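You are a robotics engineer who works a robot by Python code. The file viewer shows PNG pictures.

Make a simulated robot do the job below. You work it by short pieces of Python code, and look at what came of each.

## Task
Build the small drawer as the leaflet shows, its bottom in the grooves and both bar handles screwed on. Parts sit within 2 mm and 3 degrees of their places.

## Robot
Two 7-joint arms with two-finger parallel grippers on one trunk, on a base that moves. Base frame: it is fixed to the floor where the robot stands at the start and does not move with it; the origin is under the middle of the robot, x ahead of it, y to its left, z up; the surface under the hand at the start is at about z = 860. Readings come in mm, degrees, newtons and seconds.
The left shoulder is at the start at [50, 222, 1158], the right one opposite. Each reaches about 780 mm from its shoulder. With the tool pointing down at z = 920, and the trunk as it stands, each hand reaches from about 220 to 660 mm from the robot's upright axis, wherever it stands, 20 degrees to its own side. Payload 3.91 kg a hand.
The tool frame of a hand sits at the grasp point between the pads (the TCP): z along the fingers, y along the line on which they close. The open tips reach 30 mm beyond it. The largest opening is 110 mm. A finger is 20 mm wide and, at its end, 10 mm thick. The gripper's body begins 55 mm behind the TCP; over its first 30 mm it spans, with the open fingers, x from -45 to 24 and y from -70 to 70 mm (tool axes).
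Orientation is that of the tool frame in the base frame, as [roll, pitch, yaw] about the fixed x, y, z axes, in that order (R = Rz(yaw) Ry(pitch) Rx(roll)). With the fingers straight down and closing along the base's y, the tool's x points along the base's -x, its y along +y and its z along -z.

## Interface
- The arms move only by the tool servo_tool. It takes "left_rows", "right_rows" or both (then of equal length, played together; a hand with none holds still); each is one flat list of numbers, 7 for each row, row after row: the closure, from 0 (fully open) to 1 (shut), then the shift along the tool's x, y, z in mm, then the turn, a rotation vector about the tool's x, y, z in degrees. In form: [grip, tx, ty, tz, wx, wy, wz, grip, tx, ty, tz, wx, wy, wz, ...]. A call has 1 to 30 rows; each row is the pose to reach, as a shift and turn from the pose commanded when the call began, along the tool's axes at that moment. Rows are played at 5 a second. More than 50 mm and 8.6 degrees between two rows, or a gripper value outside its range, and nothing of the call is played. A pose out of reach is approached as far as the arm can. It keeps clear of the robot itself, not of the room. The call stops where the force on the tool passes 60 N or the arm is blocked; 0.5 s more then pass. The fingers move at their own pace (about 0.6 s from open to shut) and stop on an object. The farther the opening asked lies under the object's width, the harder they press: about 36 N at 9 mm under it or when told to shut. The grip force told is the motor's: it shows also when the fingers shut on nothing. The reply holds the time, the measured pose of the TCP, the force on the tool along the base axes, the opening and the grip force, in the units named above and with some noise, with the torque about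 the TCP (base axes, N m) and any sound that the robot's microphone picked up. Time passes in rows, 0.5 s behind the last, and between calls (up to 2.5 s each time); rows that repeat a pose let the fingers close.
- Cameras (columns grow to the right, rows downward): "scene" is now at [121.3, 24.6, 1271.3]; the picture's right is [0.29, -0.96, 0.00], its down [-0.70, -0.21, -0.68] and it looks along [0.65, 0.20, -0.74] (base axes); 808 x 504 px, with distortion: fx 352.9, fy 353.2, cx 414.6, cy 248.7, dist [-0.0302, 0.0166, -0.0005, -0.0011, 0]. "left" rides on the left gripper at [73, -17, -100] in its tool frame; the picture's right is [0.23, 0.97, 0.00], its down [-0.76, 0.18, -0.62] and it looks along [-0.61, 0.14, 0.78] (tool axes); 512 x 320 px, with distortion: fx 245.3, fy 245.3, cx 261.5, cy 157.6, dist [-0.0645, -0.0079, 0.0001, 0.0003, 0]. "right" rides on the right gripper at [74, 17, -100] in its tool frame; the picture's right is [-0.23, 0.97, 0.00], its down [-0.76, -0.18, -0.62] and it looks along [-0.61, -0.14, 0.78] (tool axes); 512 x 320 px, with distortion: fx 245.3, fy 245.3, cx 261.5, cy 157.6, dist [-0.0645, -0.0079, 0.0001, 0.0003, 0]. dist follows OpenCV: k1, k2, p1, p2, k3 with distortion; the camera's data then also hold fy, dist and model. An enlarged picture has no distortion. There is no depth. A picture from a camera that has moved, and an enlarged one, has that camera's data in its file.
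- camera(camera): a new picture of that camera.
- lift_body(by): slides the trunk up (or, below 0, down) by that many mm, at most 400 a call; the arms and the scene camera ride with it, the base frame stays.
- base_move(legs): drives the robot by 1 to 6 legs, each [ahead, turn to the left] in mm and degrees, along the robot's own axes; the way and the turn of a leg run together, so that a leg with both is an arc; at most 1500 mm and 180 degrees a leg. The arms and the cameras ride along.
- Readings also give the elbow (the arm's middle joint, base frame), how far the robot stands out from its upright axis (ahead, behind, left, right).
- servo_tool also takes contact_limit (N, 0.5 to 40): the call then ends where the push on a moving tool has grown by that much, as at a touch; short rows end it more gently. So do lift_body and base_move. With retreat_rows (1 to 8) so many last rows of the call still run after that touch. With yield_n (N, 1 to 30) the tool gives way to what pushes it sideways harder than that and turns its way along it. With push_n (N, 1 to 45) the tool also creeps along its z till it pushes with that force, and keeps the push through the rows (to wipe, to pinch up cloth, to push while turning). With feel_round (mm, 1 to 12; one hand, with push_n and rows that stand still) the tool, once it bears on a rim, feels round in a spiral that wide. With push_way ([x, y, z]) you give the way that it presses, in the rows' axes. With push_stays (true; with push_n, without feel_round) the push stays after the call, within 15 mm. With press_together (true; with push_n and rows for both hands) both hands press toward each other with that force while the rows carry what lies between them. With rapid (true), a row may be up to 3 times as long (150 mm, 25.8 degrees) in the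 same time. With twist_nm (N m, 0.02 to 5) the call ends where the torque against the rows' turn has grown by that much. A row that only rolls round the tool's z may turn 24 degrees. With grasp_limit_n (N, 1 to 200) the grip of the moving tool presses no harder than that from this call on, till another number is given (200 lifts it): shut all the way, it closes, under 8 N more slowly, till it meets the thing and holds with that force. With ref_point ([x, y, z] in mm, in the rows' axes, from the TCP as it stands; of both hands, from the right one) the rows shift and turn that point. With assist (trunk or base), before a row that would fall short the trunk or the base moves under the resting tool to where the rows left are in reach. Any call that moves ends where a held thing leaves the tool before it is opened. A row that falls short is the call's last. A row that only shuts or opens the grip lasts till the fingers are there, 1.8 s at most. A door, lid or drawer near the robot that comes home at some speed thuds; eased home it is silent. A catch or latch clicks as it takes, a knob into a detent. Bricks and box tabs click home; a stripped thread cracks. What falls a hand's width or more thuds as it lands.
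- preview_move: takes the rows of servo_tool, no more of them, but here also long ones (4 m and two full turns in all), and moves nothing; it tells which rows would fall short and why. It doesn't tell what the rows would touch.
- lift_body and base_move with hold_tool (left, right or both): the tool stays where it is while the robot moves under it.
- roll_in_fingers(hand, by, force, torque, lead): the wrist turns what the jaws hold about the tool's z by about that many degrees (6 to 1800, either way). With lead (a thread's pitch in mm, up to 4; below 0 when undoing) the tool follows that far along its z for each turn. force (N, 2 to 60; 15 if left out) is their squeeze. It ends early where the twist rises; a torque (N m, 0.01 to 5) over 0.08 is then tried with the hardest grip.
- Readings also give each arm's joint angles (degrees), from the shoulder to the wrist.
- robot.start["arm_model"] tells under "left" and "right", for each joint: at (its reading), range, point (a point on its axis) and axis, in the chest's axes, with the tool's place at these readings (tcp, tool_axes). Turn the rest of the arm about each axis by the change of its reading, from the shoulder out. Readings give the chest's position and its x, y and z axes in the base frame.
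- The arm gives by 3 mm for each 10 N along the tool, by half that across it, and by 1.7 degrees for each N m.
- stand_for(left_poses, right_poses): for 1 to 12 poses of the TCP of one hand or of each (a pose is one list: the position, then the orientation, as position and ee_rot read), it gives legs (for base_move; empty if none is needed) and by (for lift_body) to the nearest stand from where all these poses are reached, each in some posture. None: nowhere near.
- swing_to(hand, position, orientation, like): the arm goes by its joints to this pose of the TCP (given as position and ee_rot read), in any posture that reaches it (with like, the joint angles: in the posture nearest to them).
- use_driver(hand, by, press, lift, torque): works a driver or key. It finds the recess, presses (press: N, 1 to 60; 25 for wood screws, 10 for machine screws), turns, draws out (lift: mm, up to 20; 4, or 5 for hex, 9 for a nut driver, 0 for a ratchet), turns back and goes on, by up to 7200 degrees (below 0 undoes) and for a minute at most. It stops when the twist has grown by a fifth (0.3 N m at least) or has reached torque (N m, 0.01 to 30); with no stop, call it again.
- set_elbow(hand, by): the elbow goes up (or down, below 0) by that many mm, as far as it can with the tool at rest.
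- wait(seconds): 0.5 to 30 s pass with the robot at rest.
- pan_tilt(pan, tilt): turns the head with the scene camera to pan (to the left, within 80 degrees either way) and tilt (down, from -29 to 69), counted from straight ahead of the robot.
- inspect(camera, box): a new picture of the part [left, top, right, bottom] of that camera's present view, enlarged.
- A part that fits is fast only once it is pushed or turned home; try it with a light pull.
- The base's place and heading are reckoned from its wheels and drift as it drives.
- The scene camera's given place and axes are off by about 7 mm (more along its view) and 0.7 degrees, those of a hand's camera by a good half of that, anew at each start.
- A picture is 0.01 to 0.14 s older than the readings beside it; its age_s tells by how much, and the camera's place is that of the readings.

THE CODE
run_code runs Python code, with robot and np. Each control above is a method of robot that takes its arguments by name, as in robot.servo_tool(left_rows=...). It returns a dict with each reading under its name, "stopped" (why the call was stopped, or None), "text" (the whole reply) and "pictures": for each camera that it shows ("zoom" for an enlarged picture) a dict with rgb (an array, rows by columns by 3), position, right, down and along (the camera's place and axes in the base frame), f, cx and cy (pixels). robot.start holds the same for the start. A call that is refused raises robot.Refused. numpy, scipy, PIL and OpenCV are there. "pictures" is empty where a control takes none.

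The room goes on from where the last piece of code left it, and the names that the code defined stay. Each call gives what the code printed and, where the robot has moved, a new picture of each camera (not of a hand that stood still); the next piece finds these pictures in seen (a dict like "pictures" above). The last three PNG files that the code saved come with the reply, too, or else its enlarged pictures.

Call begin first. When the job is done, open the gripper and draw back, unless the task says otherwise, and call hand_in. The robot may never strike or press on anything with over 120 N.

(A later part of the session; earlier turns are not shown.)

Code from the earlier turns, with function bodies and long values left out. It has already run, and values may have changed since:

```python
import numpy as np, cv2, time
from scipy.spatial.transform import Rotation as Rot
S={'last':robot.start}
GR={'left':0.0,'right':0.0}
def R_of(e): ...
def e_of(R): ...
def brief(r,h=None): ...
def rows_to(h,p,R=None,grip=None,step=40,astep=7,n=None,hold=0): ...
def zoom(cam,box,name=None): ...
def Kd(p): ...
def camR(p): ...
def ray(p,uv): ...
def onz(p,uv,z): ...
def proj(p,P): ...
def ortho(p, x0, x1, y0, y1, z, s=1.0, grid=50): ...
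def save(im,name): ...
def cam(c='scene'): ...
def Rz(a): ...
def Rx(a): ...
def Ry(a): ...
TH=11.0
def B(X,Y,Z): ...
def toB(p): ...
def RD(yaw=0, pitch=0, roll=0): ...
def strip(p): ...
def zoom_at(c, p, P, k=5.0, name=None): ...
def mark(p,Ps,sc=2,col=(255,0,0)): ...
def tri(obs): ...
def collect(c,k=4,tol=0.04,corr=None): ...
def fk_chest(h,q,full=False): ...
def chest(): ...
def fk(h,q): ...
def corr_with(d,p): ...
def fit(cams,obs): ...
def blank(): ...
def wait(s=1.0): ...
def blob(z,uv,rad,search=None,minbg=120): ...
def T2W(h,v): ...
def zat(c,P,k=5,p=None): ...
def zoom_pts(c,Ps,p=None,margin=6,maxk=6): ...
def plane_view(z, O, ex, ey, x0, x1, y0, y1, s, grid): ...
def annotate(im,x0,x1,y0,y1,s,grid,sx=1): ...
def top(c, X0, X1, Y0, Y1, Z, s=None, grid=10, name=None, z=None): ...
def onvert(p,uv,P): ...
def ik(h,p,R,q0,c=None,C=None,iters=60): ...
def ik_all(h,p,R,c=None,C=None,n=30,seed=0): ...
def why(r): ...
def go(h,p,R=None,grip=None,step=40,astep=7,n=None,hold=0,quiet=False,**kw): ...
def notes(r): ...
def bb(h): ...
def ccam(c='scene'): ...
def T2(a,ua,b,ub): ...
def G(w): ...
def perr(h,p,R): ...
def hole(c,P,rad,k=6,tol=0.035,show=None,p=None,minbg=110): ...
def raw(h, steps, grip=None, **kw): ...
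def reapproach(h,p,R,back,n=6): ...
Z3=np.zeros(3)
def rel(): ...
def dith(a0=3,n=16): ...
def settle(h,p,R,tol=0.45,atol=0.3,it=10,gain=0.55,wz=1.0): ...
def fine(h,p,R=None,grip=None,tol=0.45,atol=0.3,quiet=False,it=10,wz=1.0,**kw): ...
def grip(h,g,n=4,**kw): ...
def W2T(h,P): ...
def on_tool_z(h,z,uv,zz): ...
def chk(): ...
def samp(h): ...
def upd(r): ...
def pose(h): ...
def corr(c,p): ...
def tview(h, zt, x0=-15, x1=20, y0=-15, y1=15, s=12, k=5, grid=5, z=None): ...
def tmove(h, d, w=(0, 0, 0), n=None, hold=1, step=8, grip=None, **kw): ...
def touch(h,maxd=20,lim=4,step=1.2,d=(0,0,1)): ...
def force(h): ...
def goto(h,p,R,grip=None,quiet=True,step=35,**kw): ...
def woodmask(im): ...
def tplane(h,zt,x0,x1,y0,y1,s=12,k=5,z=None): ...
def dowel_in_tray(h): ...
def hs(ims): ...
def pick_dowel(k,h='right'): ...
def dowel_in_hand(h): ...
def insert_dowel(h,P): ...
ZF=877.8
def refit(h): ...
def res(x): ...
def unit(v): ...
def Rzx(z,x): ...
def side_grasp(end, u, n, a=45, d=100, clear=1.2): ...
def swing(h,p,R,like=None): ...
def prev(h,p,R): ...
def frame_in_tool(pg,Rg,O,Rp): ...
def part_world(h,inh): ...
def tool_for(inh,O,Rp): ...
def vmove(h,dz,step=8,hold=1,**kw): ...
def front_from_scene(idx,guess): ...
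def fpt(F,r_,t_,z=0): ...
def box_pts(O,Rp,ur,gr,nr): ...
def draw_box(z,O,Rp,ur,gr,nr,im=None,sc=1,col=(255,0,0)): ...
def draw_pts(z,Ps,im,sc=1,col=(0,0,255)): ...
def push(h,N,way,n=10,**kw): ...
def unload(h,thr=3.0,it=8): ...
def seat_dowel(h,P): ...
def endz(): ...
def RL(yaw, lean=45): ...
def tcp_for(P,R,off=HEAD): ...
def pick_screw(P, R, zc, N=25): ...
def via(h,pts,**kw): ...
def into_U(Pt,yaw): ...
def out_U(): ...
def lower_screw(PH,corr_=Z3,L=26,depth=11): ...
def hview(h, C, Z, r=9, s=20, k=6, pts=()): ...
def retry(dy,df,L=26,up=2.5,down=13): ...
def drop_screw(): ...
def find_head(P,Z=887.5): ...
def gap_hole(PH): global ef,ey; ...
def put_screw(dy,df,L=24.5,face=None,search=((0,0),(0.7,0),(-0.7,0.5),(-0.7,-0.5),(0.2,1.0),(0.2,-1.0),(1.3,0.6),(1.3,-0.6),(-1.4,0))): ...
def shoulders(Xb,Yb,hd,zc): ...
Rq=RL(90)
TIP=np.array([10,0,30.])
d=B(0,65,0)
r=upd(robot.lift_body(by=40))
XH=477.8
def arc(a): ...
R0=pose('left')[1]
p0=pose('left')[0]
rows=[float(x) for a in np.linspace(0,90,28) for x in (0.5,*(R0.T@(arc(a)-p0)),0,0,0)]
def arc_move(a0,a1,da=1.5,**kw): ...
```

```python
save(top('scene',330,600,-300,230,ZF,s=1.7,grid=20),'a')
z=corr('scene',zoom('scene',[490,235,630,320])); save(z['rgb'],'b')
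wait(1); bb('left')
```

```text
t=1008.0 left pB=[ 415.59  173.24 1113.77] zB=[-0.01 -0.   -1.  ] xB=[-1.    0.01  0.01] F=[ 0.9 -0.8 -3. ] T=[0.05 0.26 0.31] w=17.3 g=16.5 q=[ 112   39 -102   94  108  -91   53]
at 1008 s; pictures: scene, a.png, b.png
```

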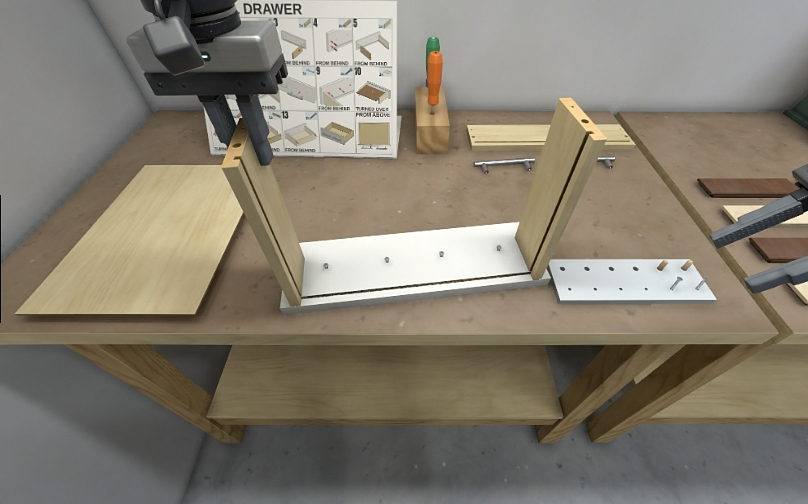

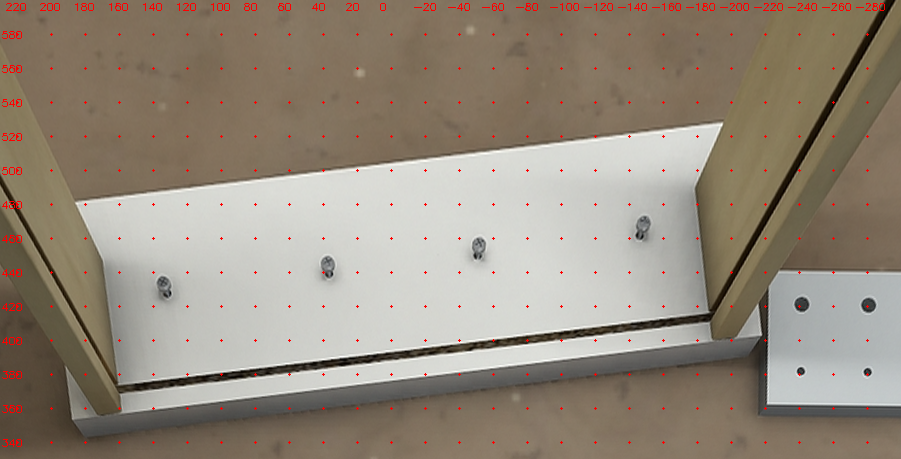

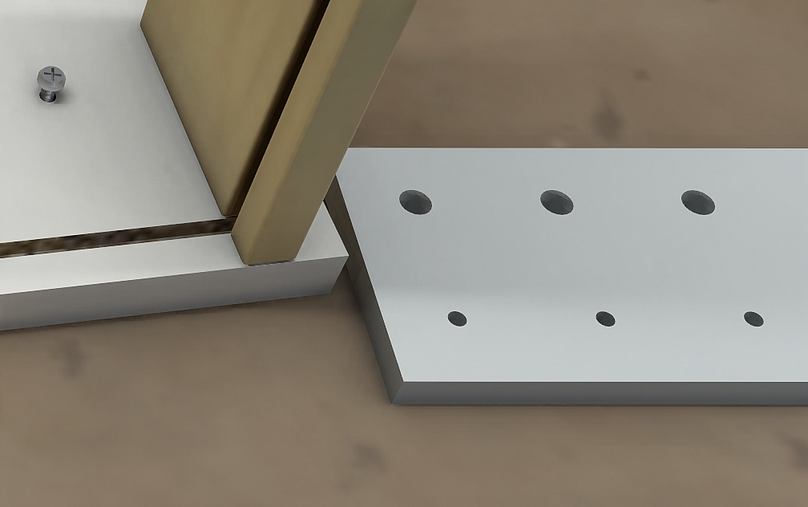

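```python
vmove('left',-6,step=0.6,hold=0,contact_limit=4); bb('left')
grip('left',G(50),n=6,grasp_limit_n=200); vmove('left',70,step=15)
goto('right',B(330,-380,1100),RL(90,20),grip=G(50))
prev('right',B(400,-300,1190),RD(7,0))
save(top('scene',330,600,-300,230,ZF,s=1.7,grid=20),'a'); bb('right')
```

```text
! stopped in row 4 (left hand): the force on the tool changed by as much as was asked; the commanded pose now lies on the row's line, as far along as the tool got
t=1009.3 left pB=[ 416.65  173.39 1114.65] zB=[-0.02 -0.01 -1.  ] xB=[-1.    0.    0.01] F=[ 0.7 -0.3 -5.1] T=[0.24 0.02 0.34] w=17.2 g=16.4 q=[ 112   39 -102   94  108  -91   53]
every row is in reach
t=1013.7 right pB=[ 330.72 -380.18 1099.49] zB=[ 0.    0.34 -0.94] xB=[0.   0.94 0.34] F=[-0.5 -0.4  0.3] T=[-0.03 -0.03  0.02] w=49.7 g=0.0 q=[ 88  84 -74 102 -68  96 -68]
at 1014 s; pictures: scene, right, left, a.png
```

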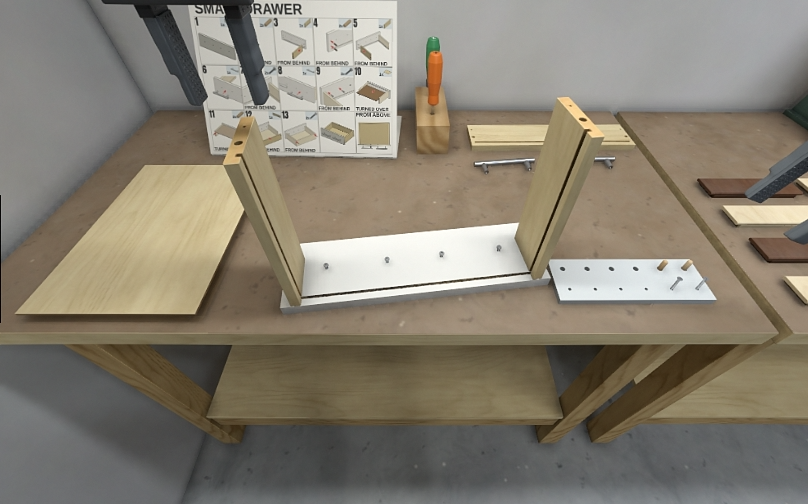

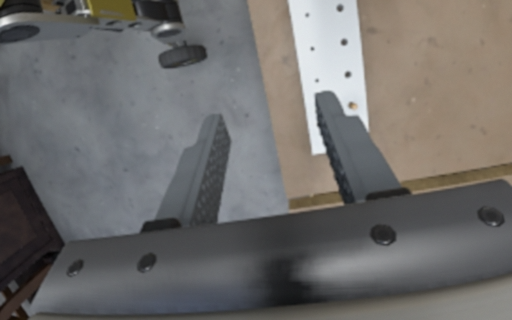

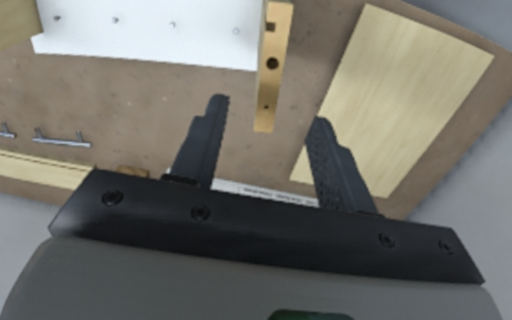

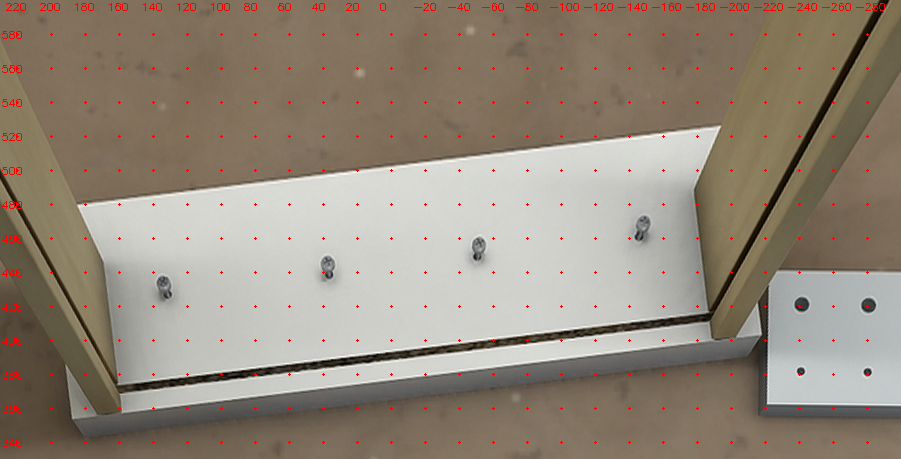

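```python
UO=B(378.5,-15,860); UR=Rz(TH+6.9)
def upt(v,b,c): return UO+UR@np.array([v,b,c],float)
goto('right',B(400,-300,1190),RD(7,0))
goto('right',upt(55,-182,320),RD(6.9,0),quiet=False); goto('left',upt(55,182,320),RD(6.9,0),quiet=False)
ims=[]
for h,b in (('left',182),('right',-182)):
    z=zat(h,upt(45,b,263),2.5); ims.append(annotate(plane_view(z,upt(0,b,263),-UR[:,1],UR[:,0],-20,20,-10,100,5,10),-20,20,-10,100,5,10))
save(hs(ims),'a')
```

```text
t=1019.6 right pB=[ 454.32 -188.79 1181.  ] zB=[ 0.  0. -1.] xB=[-0.99 -0.12 -0.  ] F=[ 0.1  0.5 -0.5] T=[0.01 0.02 0.02] w=49.7 g=0.1 q=[ 108   35  -88   79  -78  105 -141]
t=1020.3 left pB=[ 410.19  172.01 1180.19] zB=[ 0.  0. -1.] xB=[-0.99 -0.12 -0.  ] F=[-0.3  0.6  0.2] T=[ 0.02 -0.01  0.  ] w=50.4 g=0.1 q=[118  37 -99  90 112 -98  59]
at 1020 s; pictures: scene, right, left, a.png
```

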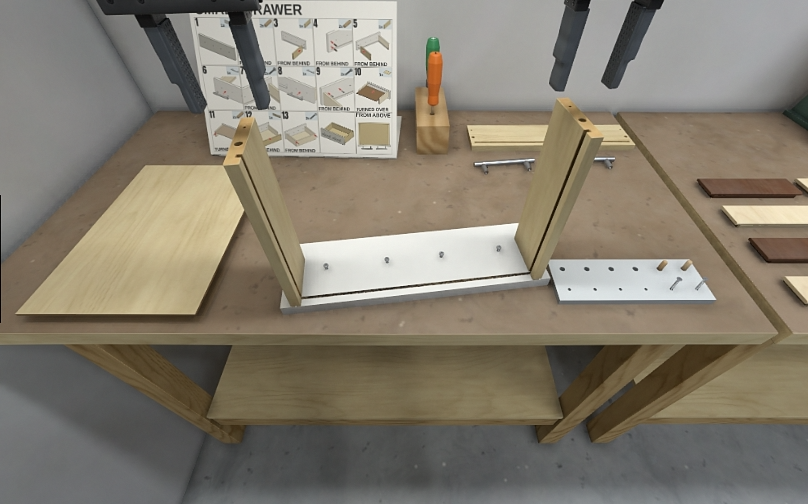

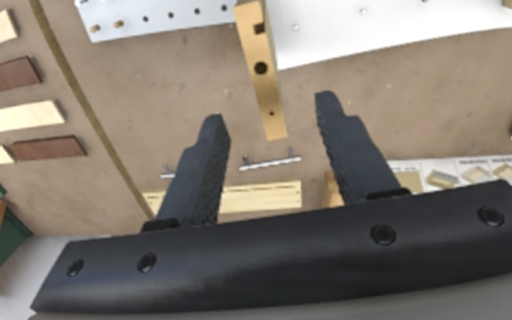

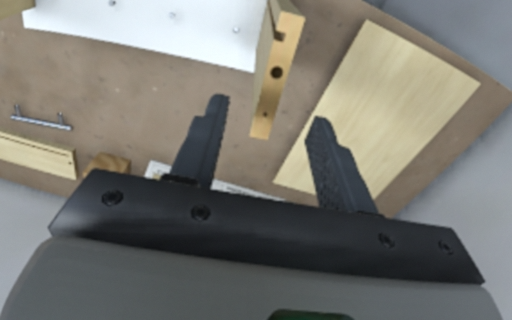

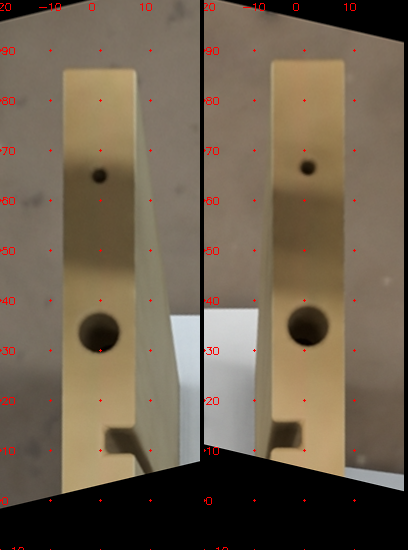

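```python
blank()
def both(start,seq,**kw):
    # start/seq entries: {'left':(p,R),'right':(p,R)} nominal poses
    a={}
    for h in ('left','right'):
        p0,R0=start[h]; rows=[]
        for s in seq:
            p,R=s[h]; rows+=[GR[h],*(R0.T@(p-p0)),*Rot.from_matrix(R0.T@R).as_rotvec(degrees=True)]
        a[h+'_rows']=[float(x) for x in rows]
    if kw.pop('preview',False): print(robot.preview_move(**a)['text']); return
    r=upd(robot.servo_tool(**a,**kw)); notes(r); return r
def grip2(g,n=7,**kw):
    GR['left']=GR['right']=g
    r=upd(robot.servo_tool(left_rows=[g,0,0,0,0,0,0]*n,right_rows=[g,0,0,0,0,0,0]*n,**kw)); notes(r)
def Upose(X,Y,dz,yaw,tilt,lean):
    # hinge centre, yaw, tilt toward robot; tools lean forward by lean; finger contact at (v=55,c=233)
    O=B(X,Y,860+dz); Rm=Rz(TH+yaw)@Ry(-tilt)
    return {h:(O+Rm@np.array([55,b,233.]),RD(yaw,lean)) for h,b in(('left',182),('right',-182))}
goto('left',upt(53,182,233),RD(6.9,0),step=15); goto('right',upt(54.5,-182.8,233),RD(6.9,0),step=15)
grip2(1); bb('left'); bb('right')
A=np.array([378.5,-15,0,6.9,0,0]); A1=A+[0,0,10,0,0,0]; A2=np.array([478,12,10,0,0,0.]); A3=np.array([478,12,1.5,0,0,0.])
def useq(a,b,n): return [Upose(*(a+(b-a)*(i+1)/n)) for i in range(n)]
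both(Upose(*A),useq(A,A1,5)); bb('left'); bb('right')
both(Upose(*A1),useq(A1,A2,16)+useq(A2,A3,5)); bb('left'); bb('right')
A4=np.array([478,12,1.5,0,45,45.]); both(Upose(*A3),useq(A3,A4,28),preview=True)
```

```text
t=1026.8 left pB=[ 409.36  171.23 1091.67] zB=[-0.  0. -1.] xB=[-0.99 -0.12 -0.  ] F=[-1.1  1.3  0.1] T=[ 0.01  0.03 -0.01] w=14.7 g=36.4 q=[ 110   40 -104   98  105  -87   62]
t=1026.8 right pB=[ 456.   -189.68 1094.  ] zB=[ 0.01  0.   -1.  ] xB=[-0.99 -0.12 -0.01] F=[ 1.  -2.7  0.7] T=[-0.02 -0.04  0.03] w=14.7 g=36.3 q=[ 100   38  -91   86  -83   95 -139]
t=1028.6 left pB=[ 410.03  171.53 1102.32] zB=[-0.  0. -1.] xB=[-0.99 -0.12 -0.  ] F=[-0.8  1.1 -5.5] T=[-0.04 -0.   -0.15] w=14.7 g=36.2 q=[ 111   40 -103   97  106  -89   62]
t=1028.6 right pB=[ 454.43 -190.22 1102.95] zB=[ 0.  0. -1.] xB=[-0.99 -0.12 -0.  ] F=[ 1.3 -1.6 -4.6] T=[ 0.02 -0.04 -0.14] w=14.7 g=35.4 q=[ 101   38  -91   86  -82   96 -138]
t=1033.1 left pB=[ 530.41  193.99 1093.86] zB=[ 0.  0. -1.] xB=[-1. -0. -0.] F=[-0.4  0.5 -5. ] T=[ 0.03  0.06 -0.2 ] w=14.7 g=36.0 q=[ 104   24 -102   58  104  -91   32]
t=1033.1 right pB=[ 533.23 -171.57 1094.4 ] zB=[ 0.01  0.   -1.  ] xB=[-1.   -0.   -0.01] F=[ 1.1 -0.3 -4.7] T=[ 0.04 -0.03 -0.13] w=14.7 g=35.9 q=[  99   23  -92   58  -84   96 -145]
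left hand would fall short: row 28 (row 28: joint 4 at its end (1 is at the shoulder); short by 4.0 mm and 1.0 degrees; the last pose is in reach with the trunk moved by -100.0 mm; with assist the robot looks for a place from which the rows are in reach)
at 1033 s; pictures: scene, right, left
```

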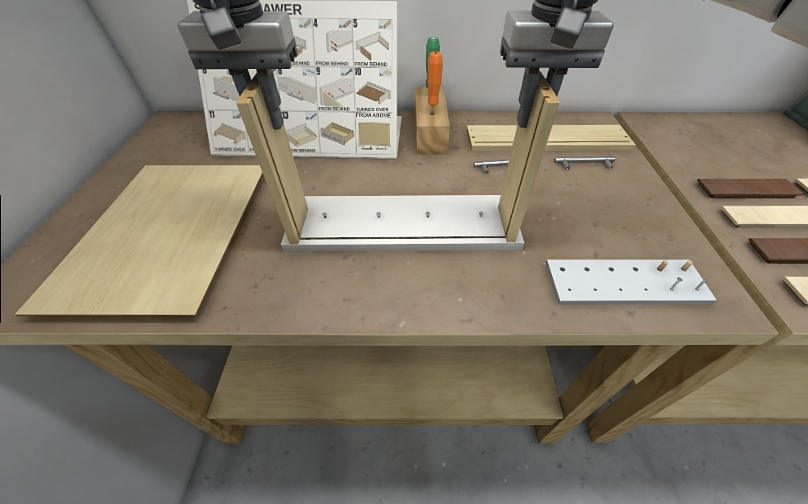

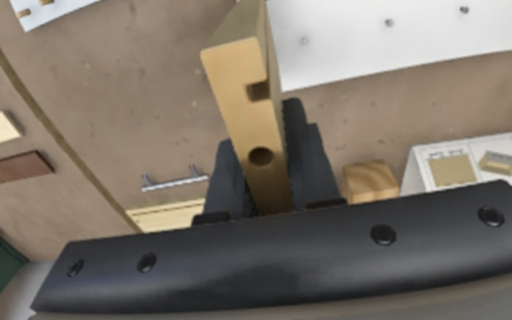

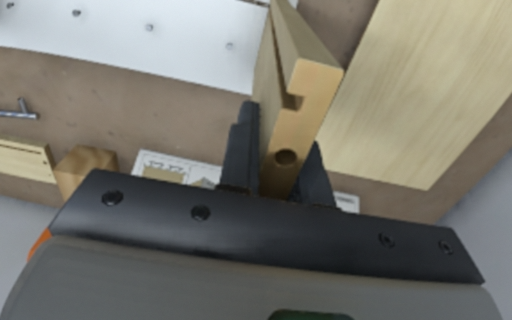

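```python
A4=np.array([505,12,1.5,0,42,42.]); both(Upose(*A3),useq(A3,A4,28),preview=True)
Am=A3+(A4-A3)*0.5
both(Upose(*A3),useq(A3,Am,18),contact_limit=15); bb('left'); bb('right')
if not S['last']['stopped']:
    both(Upose(*Am),useq(Am,A4,18),contact_limit=15); bb('left'); bb('right')
```

```text
every row is in reach
t=1037.2 left pB=[ 456.79  193.71 1099.07] zB=[ 0.35  0.   -0.94] xB=[-0.94 -0.   -0.35] F=[-0.3  1.4 -6.3] T=[ 0.02  0.62 -0.12] w=14.7 g=36.0 q=[ 111   45 -105  104   87  -76   59]
t=1037.2 right pB=[ 458.44 -170.25 1097.71] zB=[ 0.35  0.   -0.94] xB=[-0.94 -0.   -0.35] F=[-0.6 -0.9 -4. ] T=[ 0.39  0.03 -0.02] w=14.7 g=36.1 q=[ 102   43  -93  104  -98   83 -119]
t=1041.4 left pB=[ 388.2   193.92 1071.51] zB=[ 0.67  0.   -0.74] xB=[-0.74 -0.   -0.67] F=[ 0.4  1.4 -2.1] T=[ 0.04  0.72 -0.07] w=14.7 g=35.7 q=[ 108   58 -110  136   51  -73   86]
t=1041.4 right pB=[ 388.5  -169.71 1071.8 ] zB=[ 0.66  0.   -0.75] xB=[-0.75  0.   -0.66] F=[-0.4 -0.7 -2.4] T=[ 0.01 -0.28 -0.05] w=14.7 g=36.6 q=[  97   54  -98  135 -130   81  -94]
at 1041 s; pictures: scene, right, left
```

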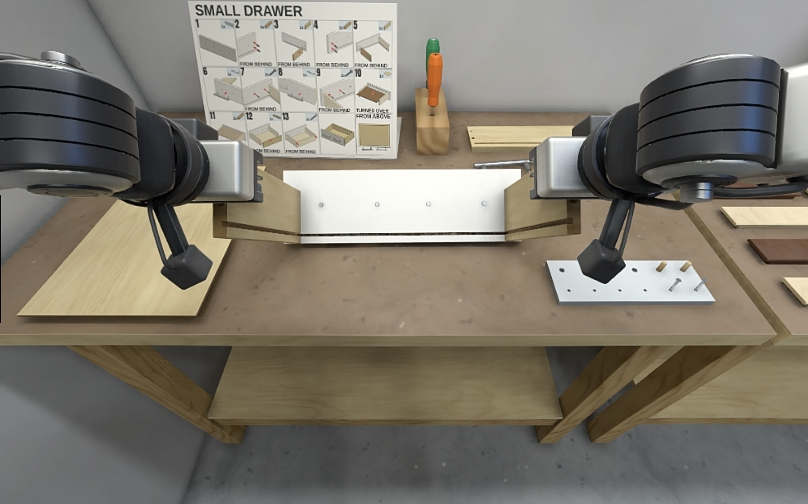

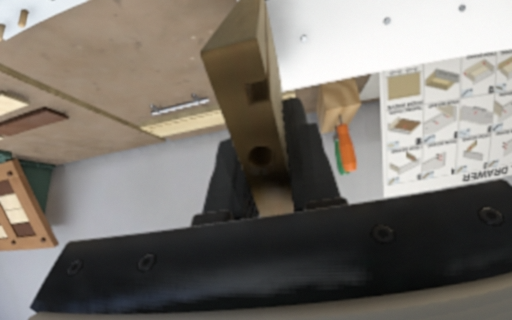

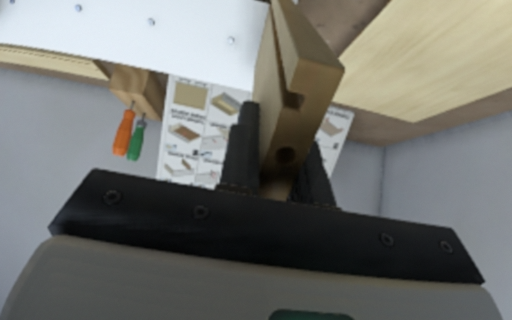

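```python
grip2(1,grasp_limit_n=16); bb('left'); bb('right')
def usq2(t0,t1,n):
    out=[]
    for i in range(n+1):
        t=t0+(t1-t0)*i/n; gx=386-(t-42)/48*29
        out.append(Upose(gx-55*np.cos(np.radians(t))+233*np.sin(np.radians(t)),12,1.5,0,t,42))
    return out
s=usq2(42,65,24); both(s[0],s[1:],contact_limit=15); bb('left'); bb('right')
```

```text
t=1042.9 left pB=[ 388.91  194.06 1071.29] zB=[ 0.67 -0.   -0.74] xB=[-0.74 -0.   -0.67] F=[ 0.8 -0.1 -2. ] T=[ 0.04  0.15 -0.01] w=14.8 g=14.4 q=[ 108   58 -110  136   50  -73   86]
t=1042.9 right pB=[ 388.89 -169.72 1072.06] zB=[ 0.66  0.   -0.75] xB=[-0.75 -0.   -0.66] F=[ 0.1  0.1 -1.7] T=[-0.    0.09  0.03] w=14.8 g=15.1 q=[  97   54  -97  135 -129   81  -94]
   ! stopped in row 6 (left hand): the force on the tool changed by as much as was asked; the commanded pose now lies on the row's line, as far along as the tool got
t=1044.7 left pB=[ 384.29  193.71 1066.68] zB=[ 0.69  0.   -0.72] xB=[-0.72 -0.   -0.69] F=[ 1.1 -0.1 -3.7] T=[0.02 0.27 0.05] w=14.8 g=15.7 q=[ 107   58 -111  137   47  -74   88]
t=1044.7 right pB=[ 386.27 -171.11 1066.79] zB=[ 0.66  0.   -0.75] xB=[-0.75 -0.   -0.66] F=[ 0.7 -0.6 -3.3] T=[0.   0.11 0.08] w=14.8 g=14.7 q=[  97   54  -98  135 -130   81  -94]
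at 1045 s; pictures: scene, right, left
```

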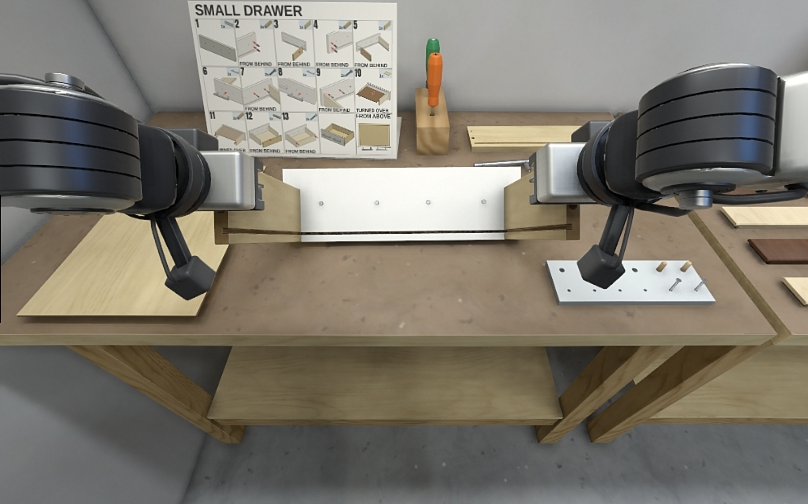

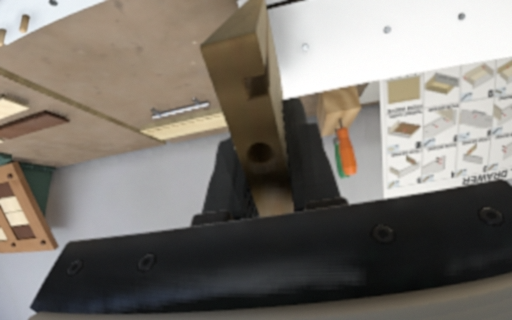

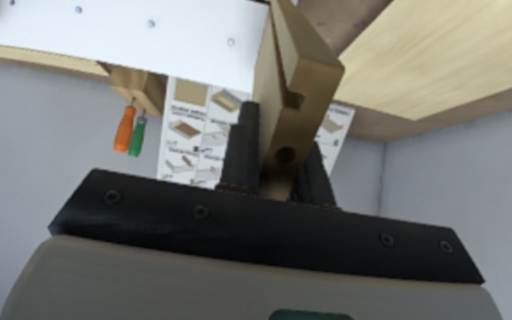

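```python
grip2(1,grasp_limit_n=200); bb('left'); bb('right')
def usq3(t0,t1,n,dz=2.0):
    out=[]
    for i in range(n+1):
        t=t0+(t1-t0)*i/n; gx=386-(t-42)/48*29
        out.append(Upose(gx-55*np.cos(np.radians(t))+233*np.sin(np.radians(t)),12,dz,0,t,t-0.5))
    return out
now={h:pose(h) for h in('left','right')}
both(now,usq3(44,90,28),preview=True)
s=usq3(44,65,20); both(now,s,contact_limit=15); bb('left'); bb('right')
```

```text
t=1046.4 left pB=[ 384.53  193.9  1067.09] zB=[ 0.7   0.   -0.72] xB=[-0.72 -0.   -0.7 ] F=[ 0.7  0.4 -3.3] T=[0.03 0.03 0.05] w=14.7 g=36.5 q=[ 107   58 -111  137   46  -74   89]
t=1046.4 right pB=[ 386.86 -170.85 1067.78] zB=[ 0.66  0.01 -0.75] xB=[-0.75 -0.01 -0.66] F=[-0.5 -1.4 -2. ] T=[0.2  0.51 0.12] w=14.7 g=36.3 q=[  97   54  -98  135 -130   80  -94]
right hand would fall short: row 11, 12, 13, 14, 15, 16, 17, 18, 19, 20, 21, 22, 23, 24, 25, 26, 27, 28, 29 (row 11: joint 3, 5 at its end (1 is at the shoulder); short by 5.0 mm and 2.0 degrees; another posture of the arm reaches the last pose; with assist the robot looks for a place from which the rows are in reach)
   ! right hand out of reach, approached as far as the arm can: row 17 (row 17: joint 3, 5 at its end (1 is at the shoulder); short by 6.0 mm and 2.0 degrees)
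t=1050.3 left pB=[ 373.78  194.28 1025.  ] zB=[ 0.87  0.01 -0.49] xB=[-0.49 -0.   -0.87] F=[-0.5  4.7  6.1] T=[-0.08  0.53  0.24] w=14.7 g=36.4 q=[  91   58 -118  142    7  -80  103]
t=1050.3 right pB=[ 375.7  -166.94 1027.21] zB=[ 0.86 -0.   -0.51] xB=[-0.51 -0.   -0.86] F=[-2.9 -5.3 -6.3] T=[ 0.18 -0.3   0.52] w=14.7 g=35.5 q=[ 120   33 -147  141 -165   78  -47]
at 1050 s; pictures: scene, right, left
```

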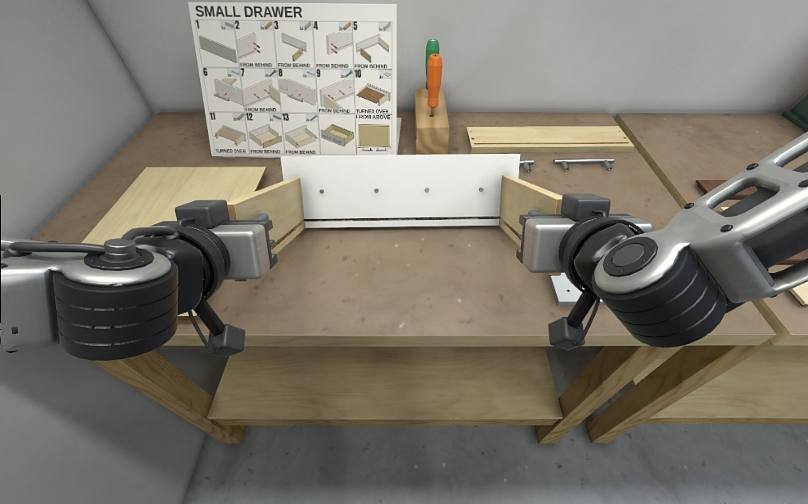

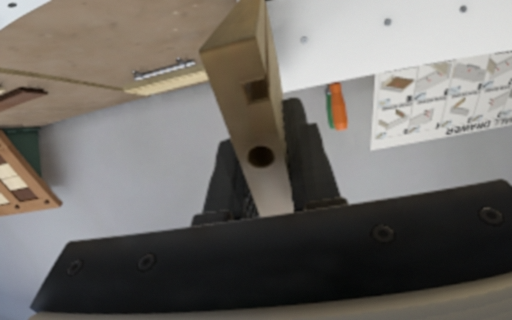

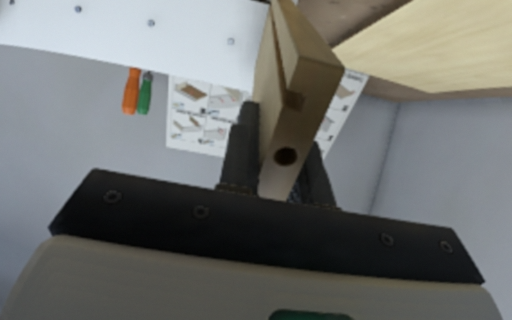

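```python
blank()
F=force('left'); raw('left',[([0,0,2.5],Z3)]*3); bb('left'); bb('right')
grip('right',G(50),n=6); bb('left')
go('right',B(390,-170,1070),RD(0,44),step=10,astep=4,contact_limit=10)
go('right',B(390,-175,1160),RD(0,25),step=20,contact_limit=10)
go('right',B(330,-380,1120),RD(0,5),step=30)
bb('left')
pl,Rl=pose('left'); lean=np.degrees(np.arcsin(toB(Rl[:,2])[0])); print(lean)
z=ccam('scene'); print('hinge/inner bottom edge',toB(onz(z,[(302,227),(500,226)],860+18*np.cos(np.radians(lean)))))
```

```text
t=1051.0 left pB=[ 374.29  194.56 1026.76] zB=[ 0.87  0.01 -0.5 ] xB=[-0.5  -0.   -0.87] F=[ 0.4  4.2 -0.6] T=[-0.03  0.44  0.13] w=14.7 g=36.0 q=[  92   58 -118  142    7  -79  103]
t=1051.0 right pB=[ 376.34 -167.48 1027.19] zB=[ 0.86 -0.   -0.51] xB=[-0.51 -0.   -0.86] F=[-2.  -4.9 -3.5] T=[0.23 0.01 0.46] w=14.7 g=36.1 q=[ 120   33 -146  141 -164   77  -47]
t=1052.7 left pB=[ 373.39  193.53 1025.75] zB=[ 0.87  0.   -0.49] xB=[-0.49 -0.   -0.87] F=[ 0.   1.8 -3.4] T=[0.01 0.22 0.17] w=14.7 g=36.4 q=[  91   58 -118  142    7  -80  103]
t=1055.2 right pB=[ 387.56 -169.04 1069.46] zB=[ 0.7  -0.   -0.72] xB=[-0.72 -0.   -0.7 ] F=[ 0.1 -0.   0. ] T=[ 0.02 -0.    0.  ] w=50.0 g=0.1 q=[ 131   41 -136  136 -131   61  -73]
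t=1059.3 right pB=[ 393.08 -173.18 1160.92] zB=[ 0.42  0.   -0.91] xB=[-0.91 -0.   -0.42] F=[ 0.1 -0.1  0.2] T=[0.   0.01 0.02] w=50.0 g=0.1 q=[ 137   45 -120  118  -82   70 -112]
t=1062.0 right pB=[ 328.83 -380.95 1119.25] zB=[ 0.09  0.01 -1.  ] xB=[-1.   -0.   -0.09] F=[-0.1  0.  -0.3] T=[ 0.02 -0.01  0.01] w=50.0 g=0.1 q=[ 138   80 -124  113  -80   95 -149]
t=1062.0 left pB=[ 373.53  193.33 1025.77] zB=[ 0.87  0.   -0.49] xB=[-0.49 -0.   -0.87] F=[-0.2  0.7 -1.8] T=[-0.02  0.21  0.2 ] w=14.8 g=36.3 q=[  92   58 -119  142    7  -80  104]
60.51693843493127
hinge/inner bottom edge [[ 532.54  194.08  868.86]
 [ 531.34 -164.    868.86]]
at 1062 s; pictures: scene, right
```

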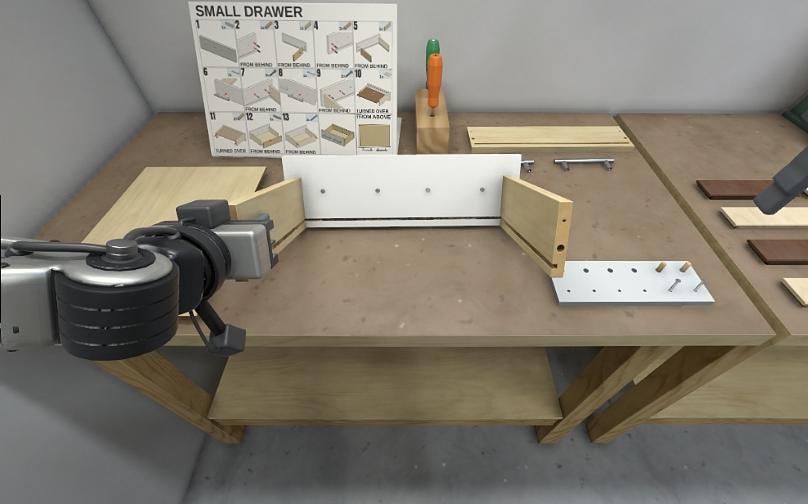

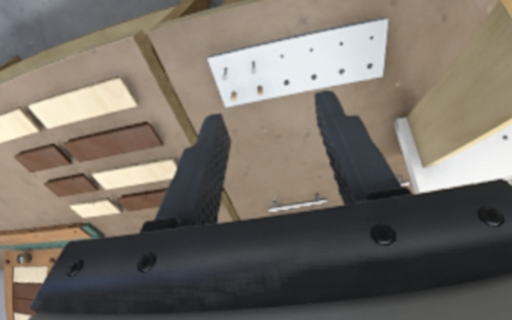

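```python
def arc_rows(h,C,axis,a0,a1,n):
    p,R=pose(h); st=[]
    for i in range(n):
        w=unit(axis)*(a0+(a1-a0)*(i+1)/n); Q=Rot.from_rotvec(w,degrees=True).as_matrix(); st.append((C+Q@(p-C)-p,w))
    return st
def preview_raw(h,steps):
    R0=pose(h)[1]; rows=[]
    for d,w in steps: rows+=[GR[h],*(R0.T@np.array(d,float)),*(R0.T@np.array(w,float))]
    t=robot.preview_move(**{h+'_rows':[float(x) for x in rows]})['text']; print(t); return 'every row' in t
HC=B(547.7,12,860); ax=B(0,-1,0)
st=arc_rows('left',HC,ax,0,30,20)
if preview_raw('left',st):
    raw('left',arc_rows('left',HC,ax,0,14,14),contact_limit=15); bb('left')
    if not S['last']['stopped']:
        raw('left',arc_rows('left',HC,ax,0,12,14),contact_limit=15); bb('left')
```

```text
every row is in reach
t=1065.3 left pB=[339.78 194.28 979.65] zB=[ 0.96 -0.   -0.27] xB=[-0.27  0.   -0.96] F=[0.1 1.2 0.1] T=[-0.11 -0.42  0.31] w=14.8 g=36.3 q=[  72   56 -123  140  -30  -90  110]
t=1068.6 left pB=[319.23 194.52 933.36] zB=[ 1.   -0.   -0.07] xB=[-0.07  0.   -1.  ] F=[-1.   2.4 -0.8] T=[-0.01 -0.26  0.27] w=14.8 g=35.9 q=[  52   53 -120  128  -55  -95  115]
at 1069 s; pictures: scene, left
```

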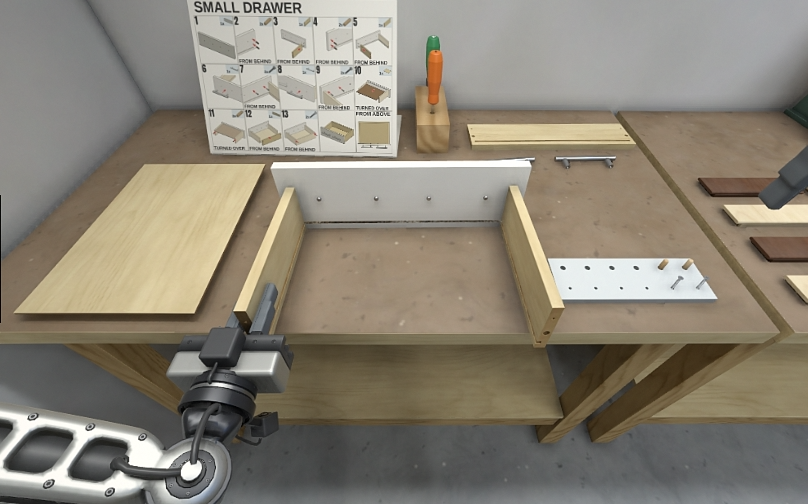

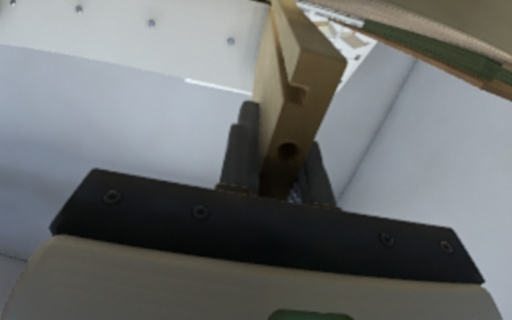

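```python
raw('left',arc_rows('left',HC,ax,0,5.5,26),contact_limit=5); bb('left')
grip('left',G(50),n=6)
p_,R_=pose('left')
go('left',p_+B(-10,0,70),RD(0,80),step=10,contact_limit=8)
go('left',B(350,330,1080),RD(0,30),step=25)
go('left',B(330,380,1100),RD(0,5),step=25)
z=zoom_pts('scene',[B(548,230,990),B(548,-205,990),B(285,215,860),B(285,-190,860)]); save(z['rgb'],'a')
save(top('scene',270,580,-220,240,950,s=2,grid=20,z=z),'b')
```

```text
! stopped in row 21 (left hand): the force on the tool changed by as much as was asked; the commanded pose now lies on the row's line, as far along as the tool got
t=1073.5 left pB=[313.36 194.69 917.44] zB=[ 1. -0.  0.] xB=[ 0.  0. -1.] F=[ 0.4  0.  -0.7] T=[-0.02 -0.57  0.34] w=14.8 g=35.7 q=[  47   51 -118  123  -61  -96  117]
t=1078.6 left pB=[305.31 194.34 986.77] zB=[ 0.98 -0.   -0.18] xB=[-0.18  0.   -0.98] F=[ 0.2  1.  -0.6] T=[-0.    0.03 -0.03] w=49.6 g=0.1 q=[  55   60 -115  144  -46  -92  104]
t=1078.9 left pB=[305.27 194.39 986.57] zB=[ 0.98 -0.   -0.18] xB=[-0.18  0.   -0.98] F=[-0.  -0.1 -0.1] T=[0.01 0.02 0.  ] w=49.6 g=0.1 q=[  55   60 -115  144  -46  -92  104]
   ! left hand out of reach, approached as far as the arm can: row 1 (row 1: joint 4 at its end (1 is at the shoulder); short by 22.0 mm and 6.0 degrees)
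t=1079.4 left pB=[306.59 196.73 985.23] zB=[ 0.98 -0.   -0.19] xB=[-0.19  0.   -0.98] F=[ 0.5 -0.4  0.1] T=[ 0.01 -0.01 -0.03] w=49.6 g=0.1 q=[  55   60 -114  144  -45  -92  105]
   ! left hand out of reach, approached as far as the arm can: row 1 (row 1: joint 4 at its end (1 is at the shoulder); short by 19.0 mm and 6.0 degrees)
at 1079 s; pictures: scene, left, a.png, b.png
```

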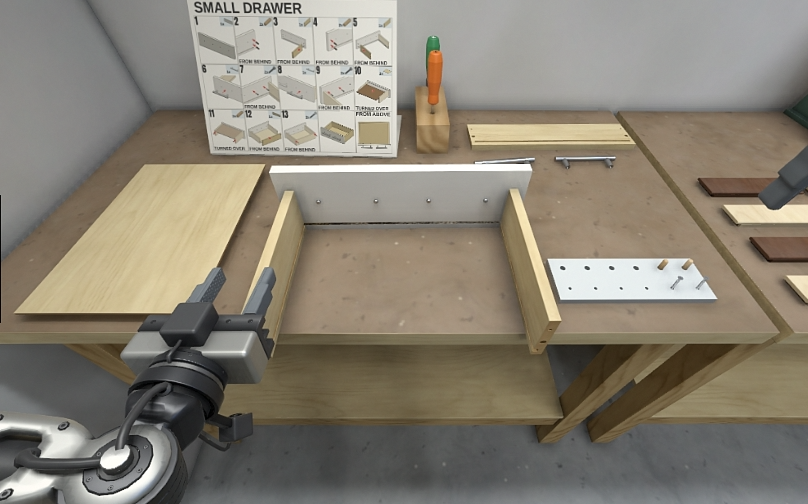

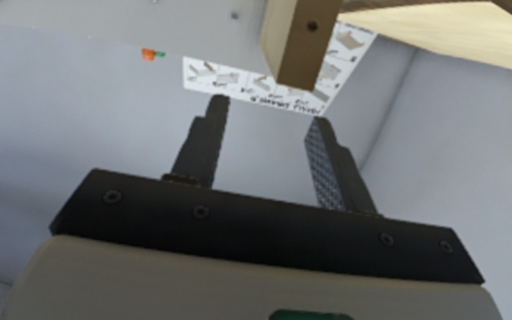

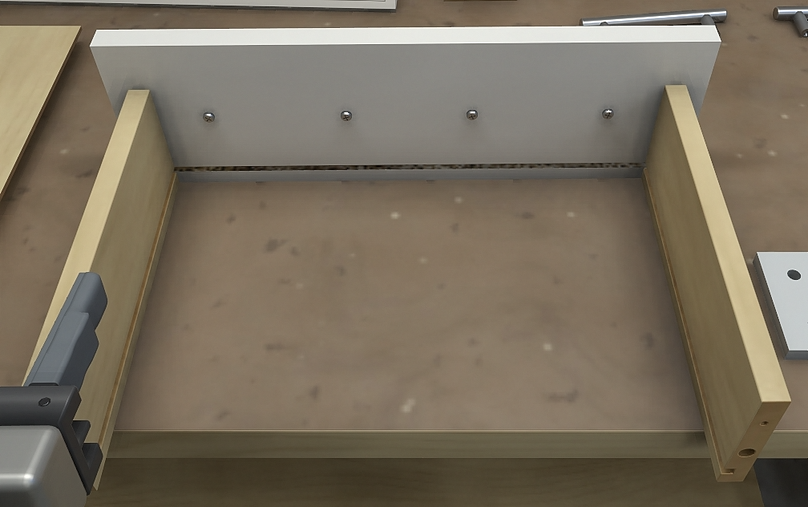

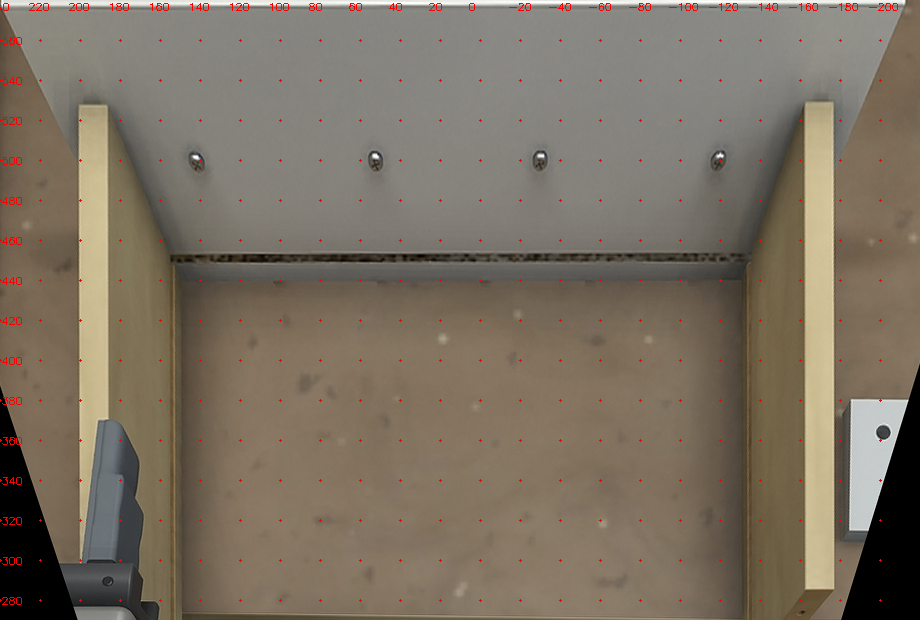

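```python
blank()
via('left',[(B(330,300,990),RD(0,79)),(B(400,360,1040),RD(0,45)),(B(360,380,1100),RD(0,5))]); bb('left')
def chest_at(Xb,Yb,hd,zc): return B(Xb,Yb,zc),Rz(TH+hd)
for hd,Xb,Yb in [(77,30,-110),(70,30,-120),(60,30,-140)]:
    c_,C_=chest_at(Xb,Yb,hd,1230)
    for yaw in (0,-90,90):
        for zt in (1045,1125):
            sol=ik_all('right',B(821,-52,zt),RD(yaw,0),c_,C_,n=10)
            if sol: print(hd,yaw,zt,round(sol[0][0]),sol[0][1].round(),toB(sol[0][2][3]).round())
print(S['st']['robot x, y, heading'], toB([*S['st']['robot x, y, heading'][:2],0]))
```

```text
t=1083.9 left pB=[ 361.06  378.38 1099.63] zB=[ 0.08 -0.   -1.  ] xB=[-1.    0.   -0.08] F=[ 0.5 -0.4  0.1] T=[0.01 0.01 0.01] w=49.6 g=0.1 q=[  91   75  -76  106   92 -100   30]
77 0 1045 21 [ 86.  52.  84.  38. -81. -94. -13.] [ 536.   -5. 1220.]
77 0 1125 15 [ 101.   54.   73.   33.  -87. -100.  -11.] [ 538.  -17. 1267.]
77 -90 1045 36 [-24. 107. -25.  38. -40.  75. -72.] [ 549. -129. 1293.]
77 -90 1125 31 [-22. 114. -31.  33. -33.  84. -75.] [ 540. -117. 1327.]
77 90 1045 24 [-23.  90.  24.  38.  90. -91. -64.] [ 552. -158. 1232.]
77 90 1125 18 [-15. 100.  13.  33.  97. -97. -67.] [ 550. -145. 1278.]
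70 0 1045 21 [ 86.  45.  81.  33. -79. -94.  -7.] [ 533.  -39. 1220.]
70 0 1125 15 [ 100.   47.   74.   26.  -84. -100.   -4.] [ 536.  -54. 1267.]
70 -90 1045 21 [ 86.  44.  81.  33. -79. -94.  83.] [ 533.  -39. 1220.]
70 -90 1125 18 [-48. 117.   5.  26. 138. -89. 109.] [ 543. -132. 1307.]
70 90 1045 20 [  76.   75.  -63.   32. -104.   95.  116.] [ 554. -159. 1217.]
70 90 1125 16 [-50. 113.  24.  26. -58.  92. 111.] [ 546. -140. 1297.]
[-44.9, -7.7, 11.2] [-45.54   1.01   0.  ]
at 1084 s; pictures: scene, left
```

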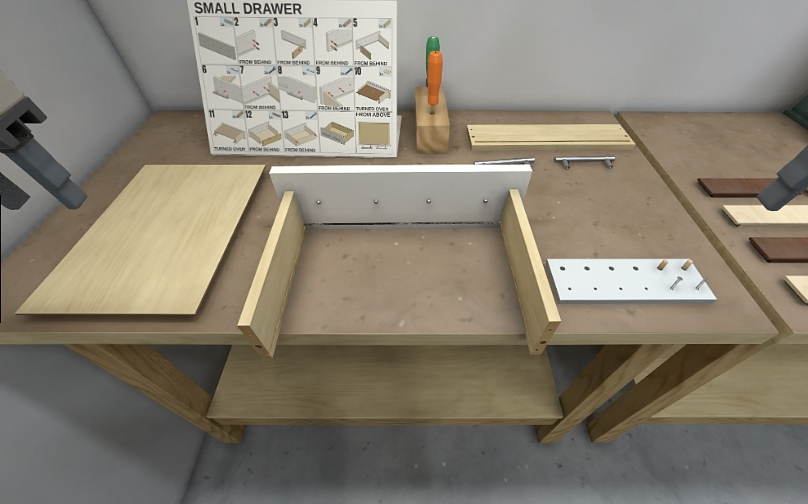

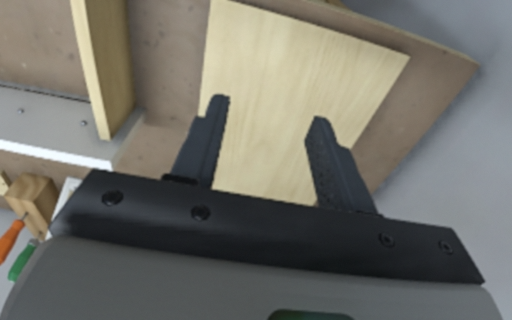

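```python
def base_pose():
    x,y,hd=S['st']['robot x, y, heading']; q=toB([x,y,0]); return q[0],q[1],hd-TH
def wrap(a): return (a+180)%360-180
def drive_to(X,Y,hd,back=False,**kw):
    x,y,h=base_pose(); d=np.hypot(X-x,Y-y); legs=[]
    if d>8:
        a=np.degrees(np.arctan2(Y-y,X-x))
        if back: a=a+180; d=-d
        t=wrap(a-h)
        if abs(t)>0.5: legs.append([0,float(t)])
        legs.append([float(d),0]); h=a
    t=wrap(hd-h)
    if abs(t)>0.5: legs.append([0,float(t)])
    r=upd(robot.base_move(legs=legs,**kw)); notes(r); print('base',np.round(base_pose(),1),S['st']['stands out'],S['st']['chest position'][2]); return r
def RB(x,y,z):
    X,Y,h=base_pose(); return B(X,Y,0)+Rz(TH+h)@np.array([x,y,z],float)
def hd_(): return base_pose()[2]
def look(P):
    X,Y,h=base_pose(); q=(toB(P)-[X,Y,0])@Rz(h); zc=S['st']['chest position'][2]+150
    pan=np.degrees(np.arctan2(q[1],q[0]-40)); tilt=np.degrees(np.arctan2(zc-q[2],np.hypot(q[0]-40,q[1])-80))
    upd(robot.pan_tilt(pan=float(np.clip(pan,-79,79)),tilt=float(np.clip(tilt,-25,68)))); wait(0.5)
via('left',[(RB(360,260,1130),RD(0,0))]); via('right',[(RB(360,-260,1130),RD(0,0))])
drive_to(28,-120,70)
look(B(700,-200,900)); bb('right')
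```

```text
base [  27.  -121.    65.7] [409.0, 293.0, 549.0, 545.0] 1214.4
t=1098.4 right pB=[ 409.71  102.68 1127.37] zB=[ 0.   -0.01 -1.  ] xB=[-0.42 -0.91  0.  ] F=[ 0.5 -0.1 -0.1] T=[-0.03  0.02  0.01] w=50.0 g=0.1 q=[ 131   62 -117  120  -69   90 -127]
at 1098 s; pictures: scene, right, left
```

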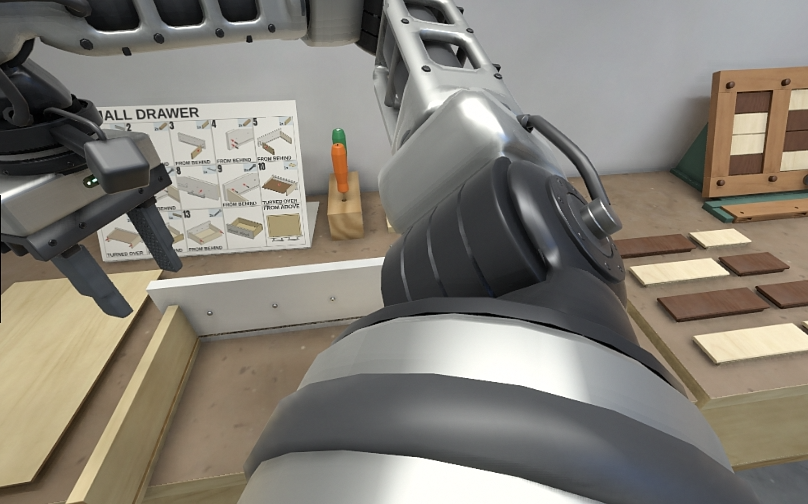

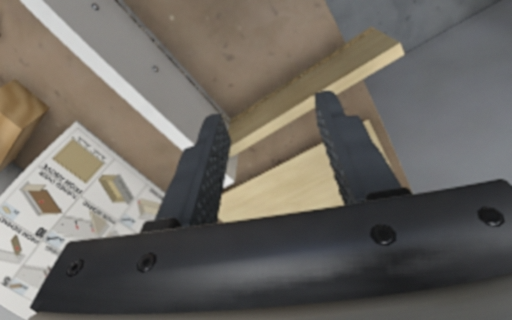

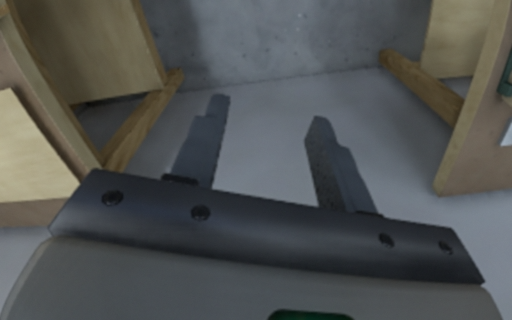

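```python
zl=ccam('left'); print('other bench corner',toB(onz(zl,[(438,187),(487,0)],860)))
via('right',[(B(560,-50,1100),RD(0,0)),(B(690,-190,1040),RD(-80,0))])
goto('right',B(727,-205,950),RD(-83,0),grip=G(36),quiet=False)
save(top('right',680,770,-290,-120,866,s=4.5,grid=10,z=ccam('right')),'a')
save(top('right',685,750,-200,-130,866,s=8,grid=5),'b')
```

```text
other bench corner [[-385.99  683.2   860.  ]
 [-375.26  314.21  860.  ]]
t=1105.5 right pB=[ 726.21 -204.78  949.46] zB=[ 0.  0. -1.] xB=[-0.12  0.99  0.  ] F=[0.1 0.5 0.5] T=[ 0.01 -0.01 -0.06] w=35.7 g=0.1 q=[ 101  108 -110   77  -91   79  -62]
at 1106 s; pictures: scene, right, a.png, b.png
```

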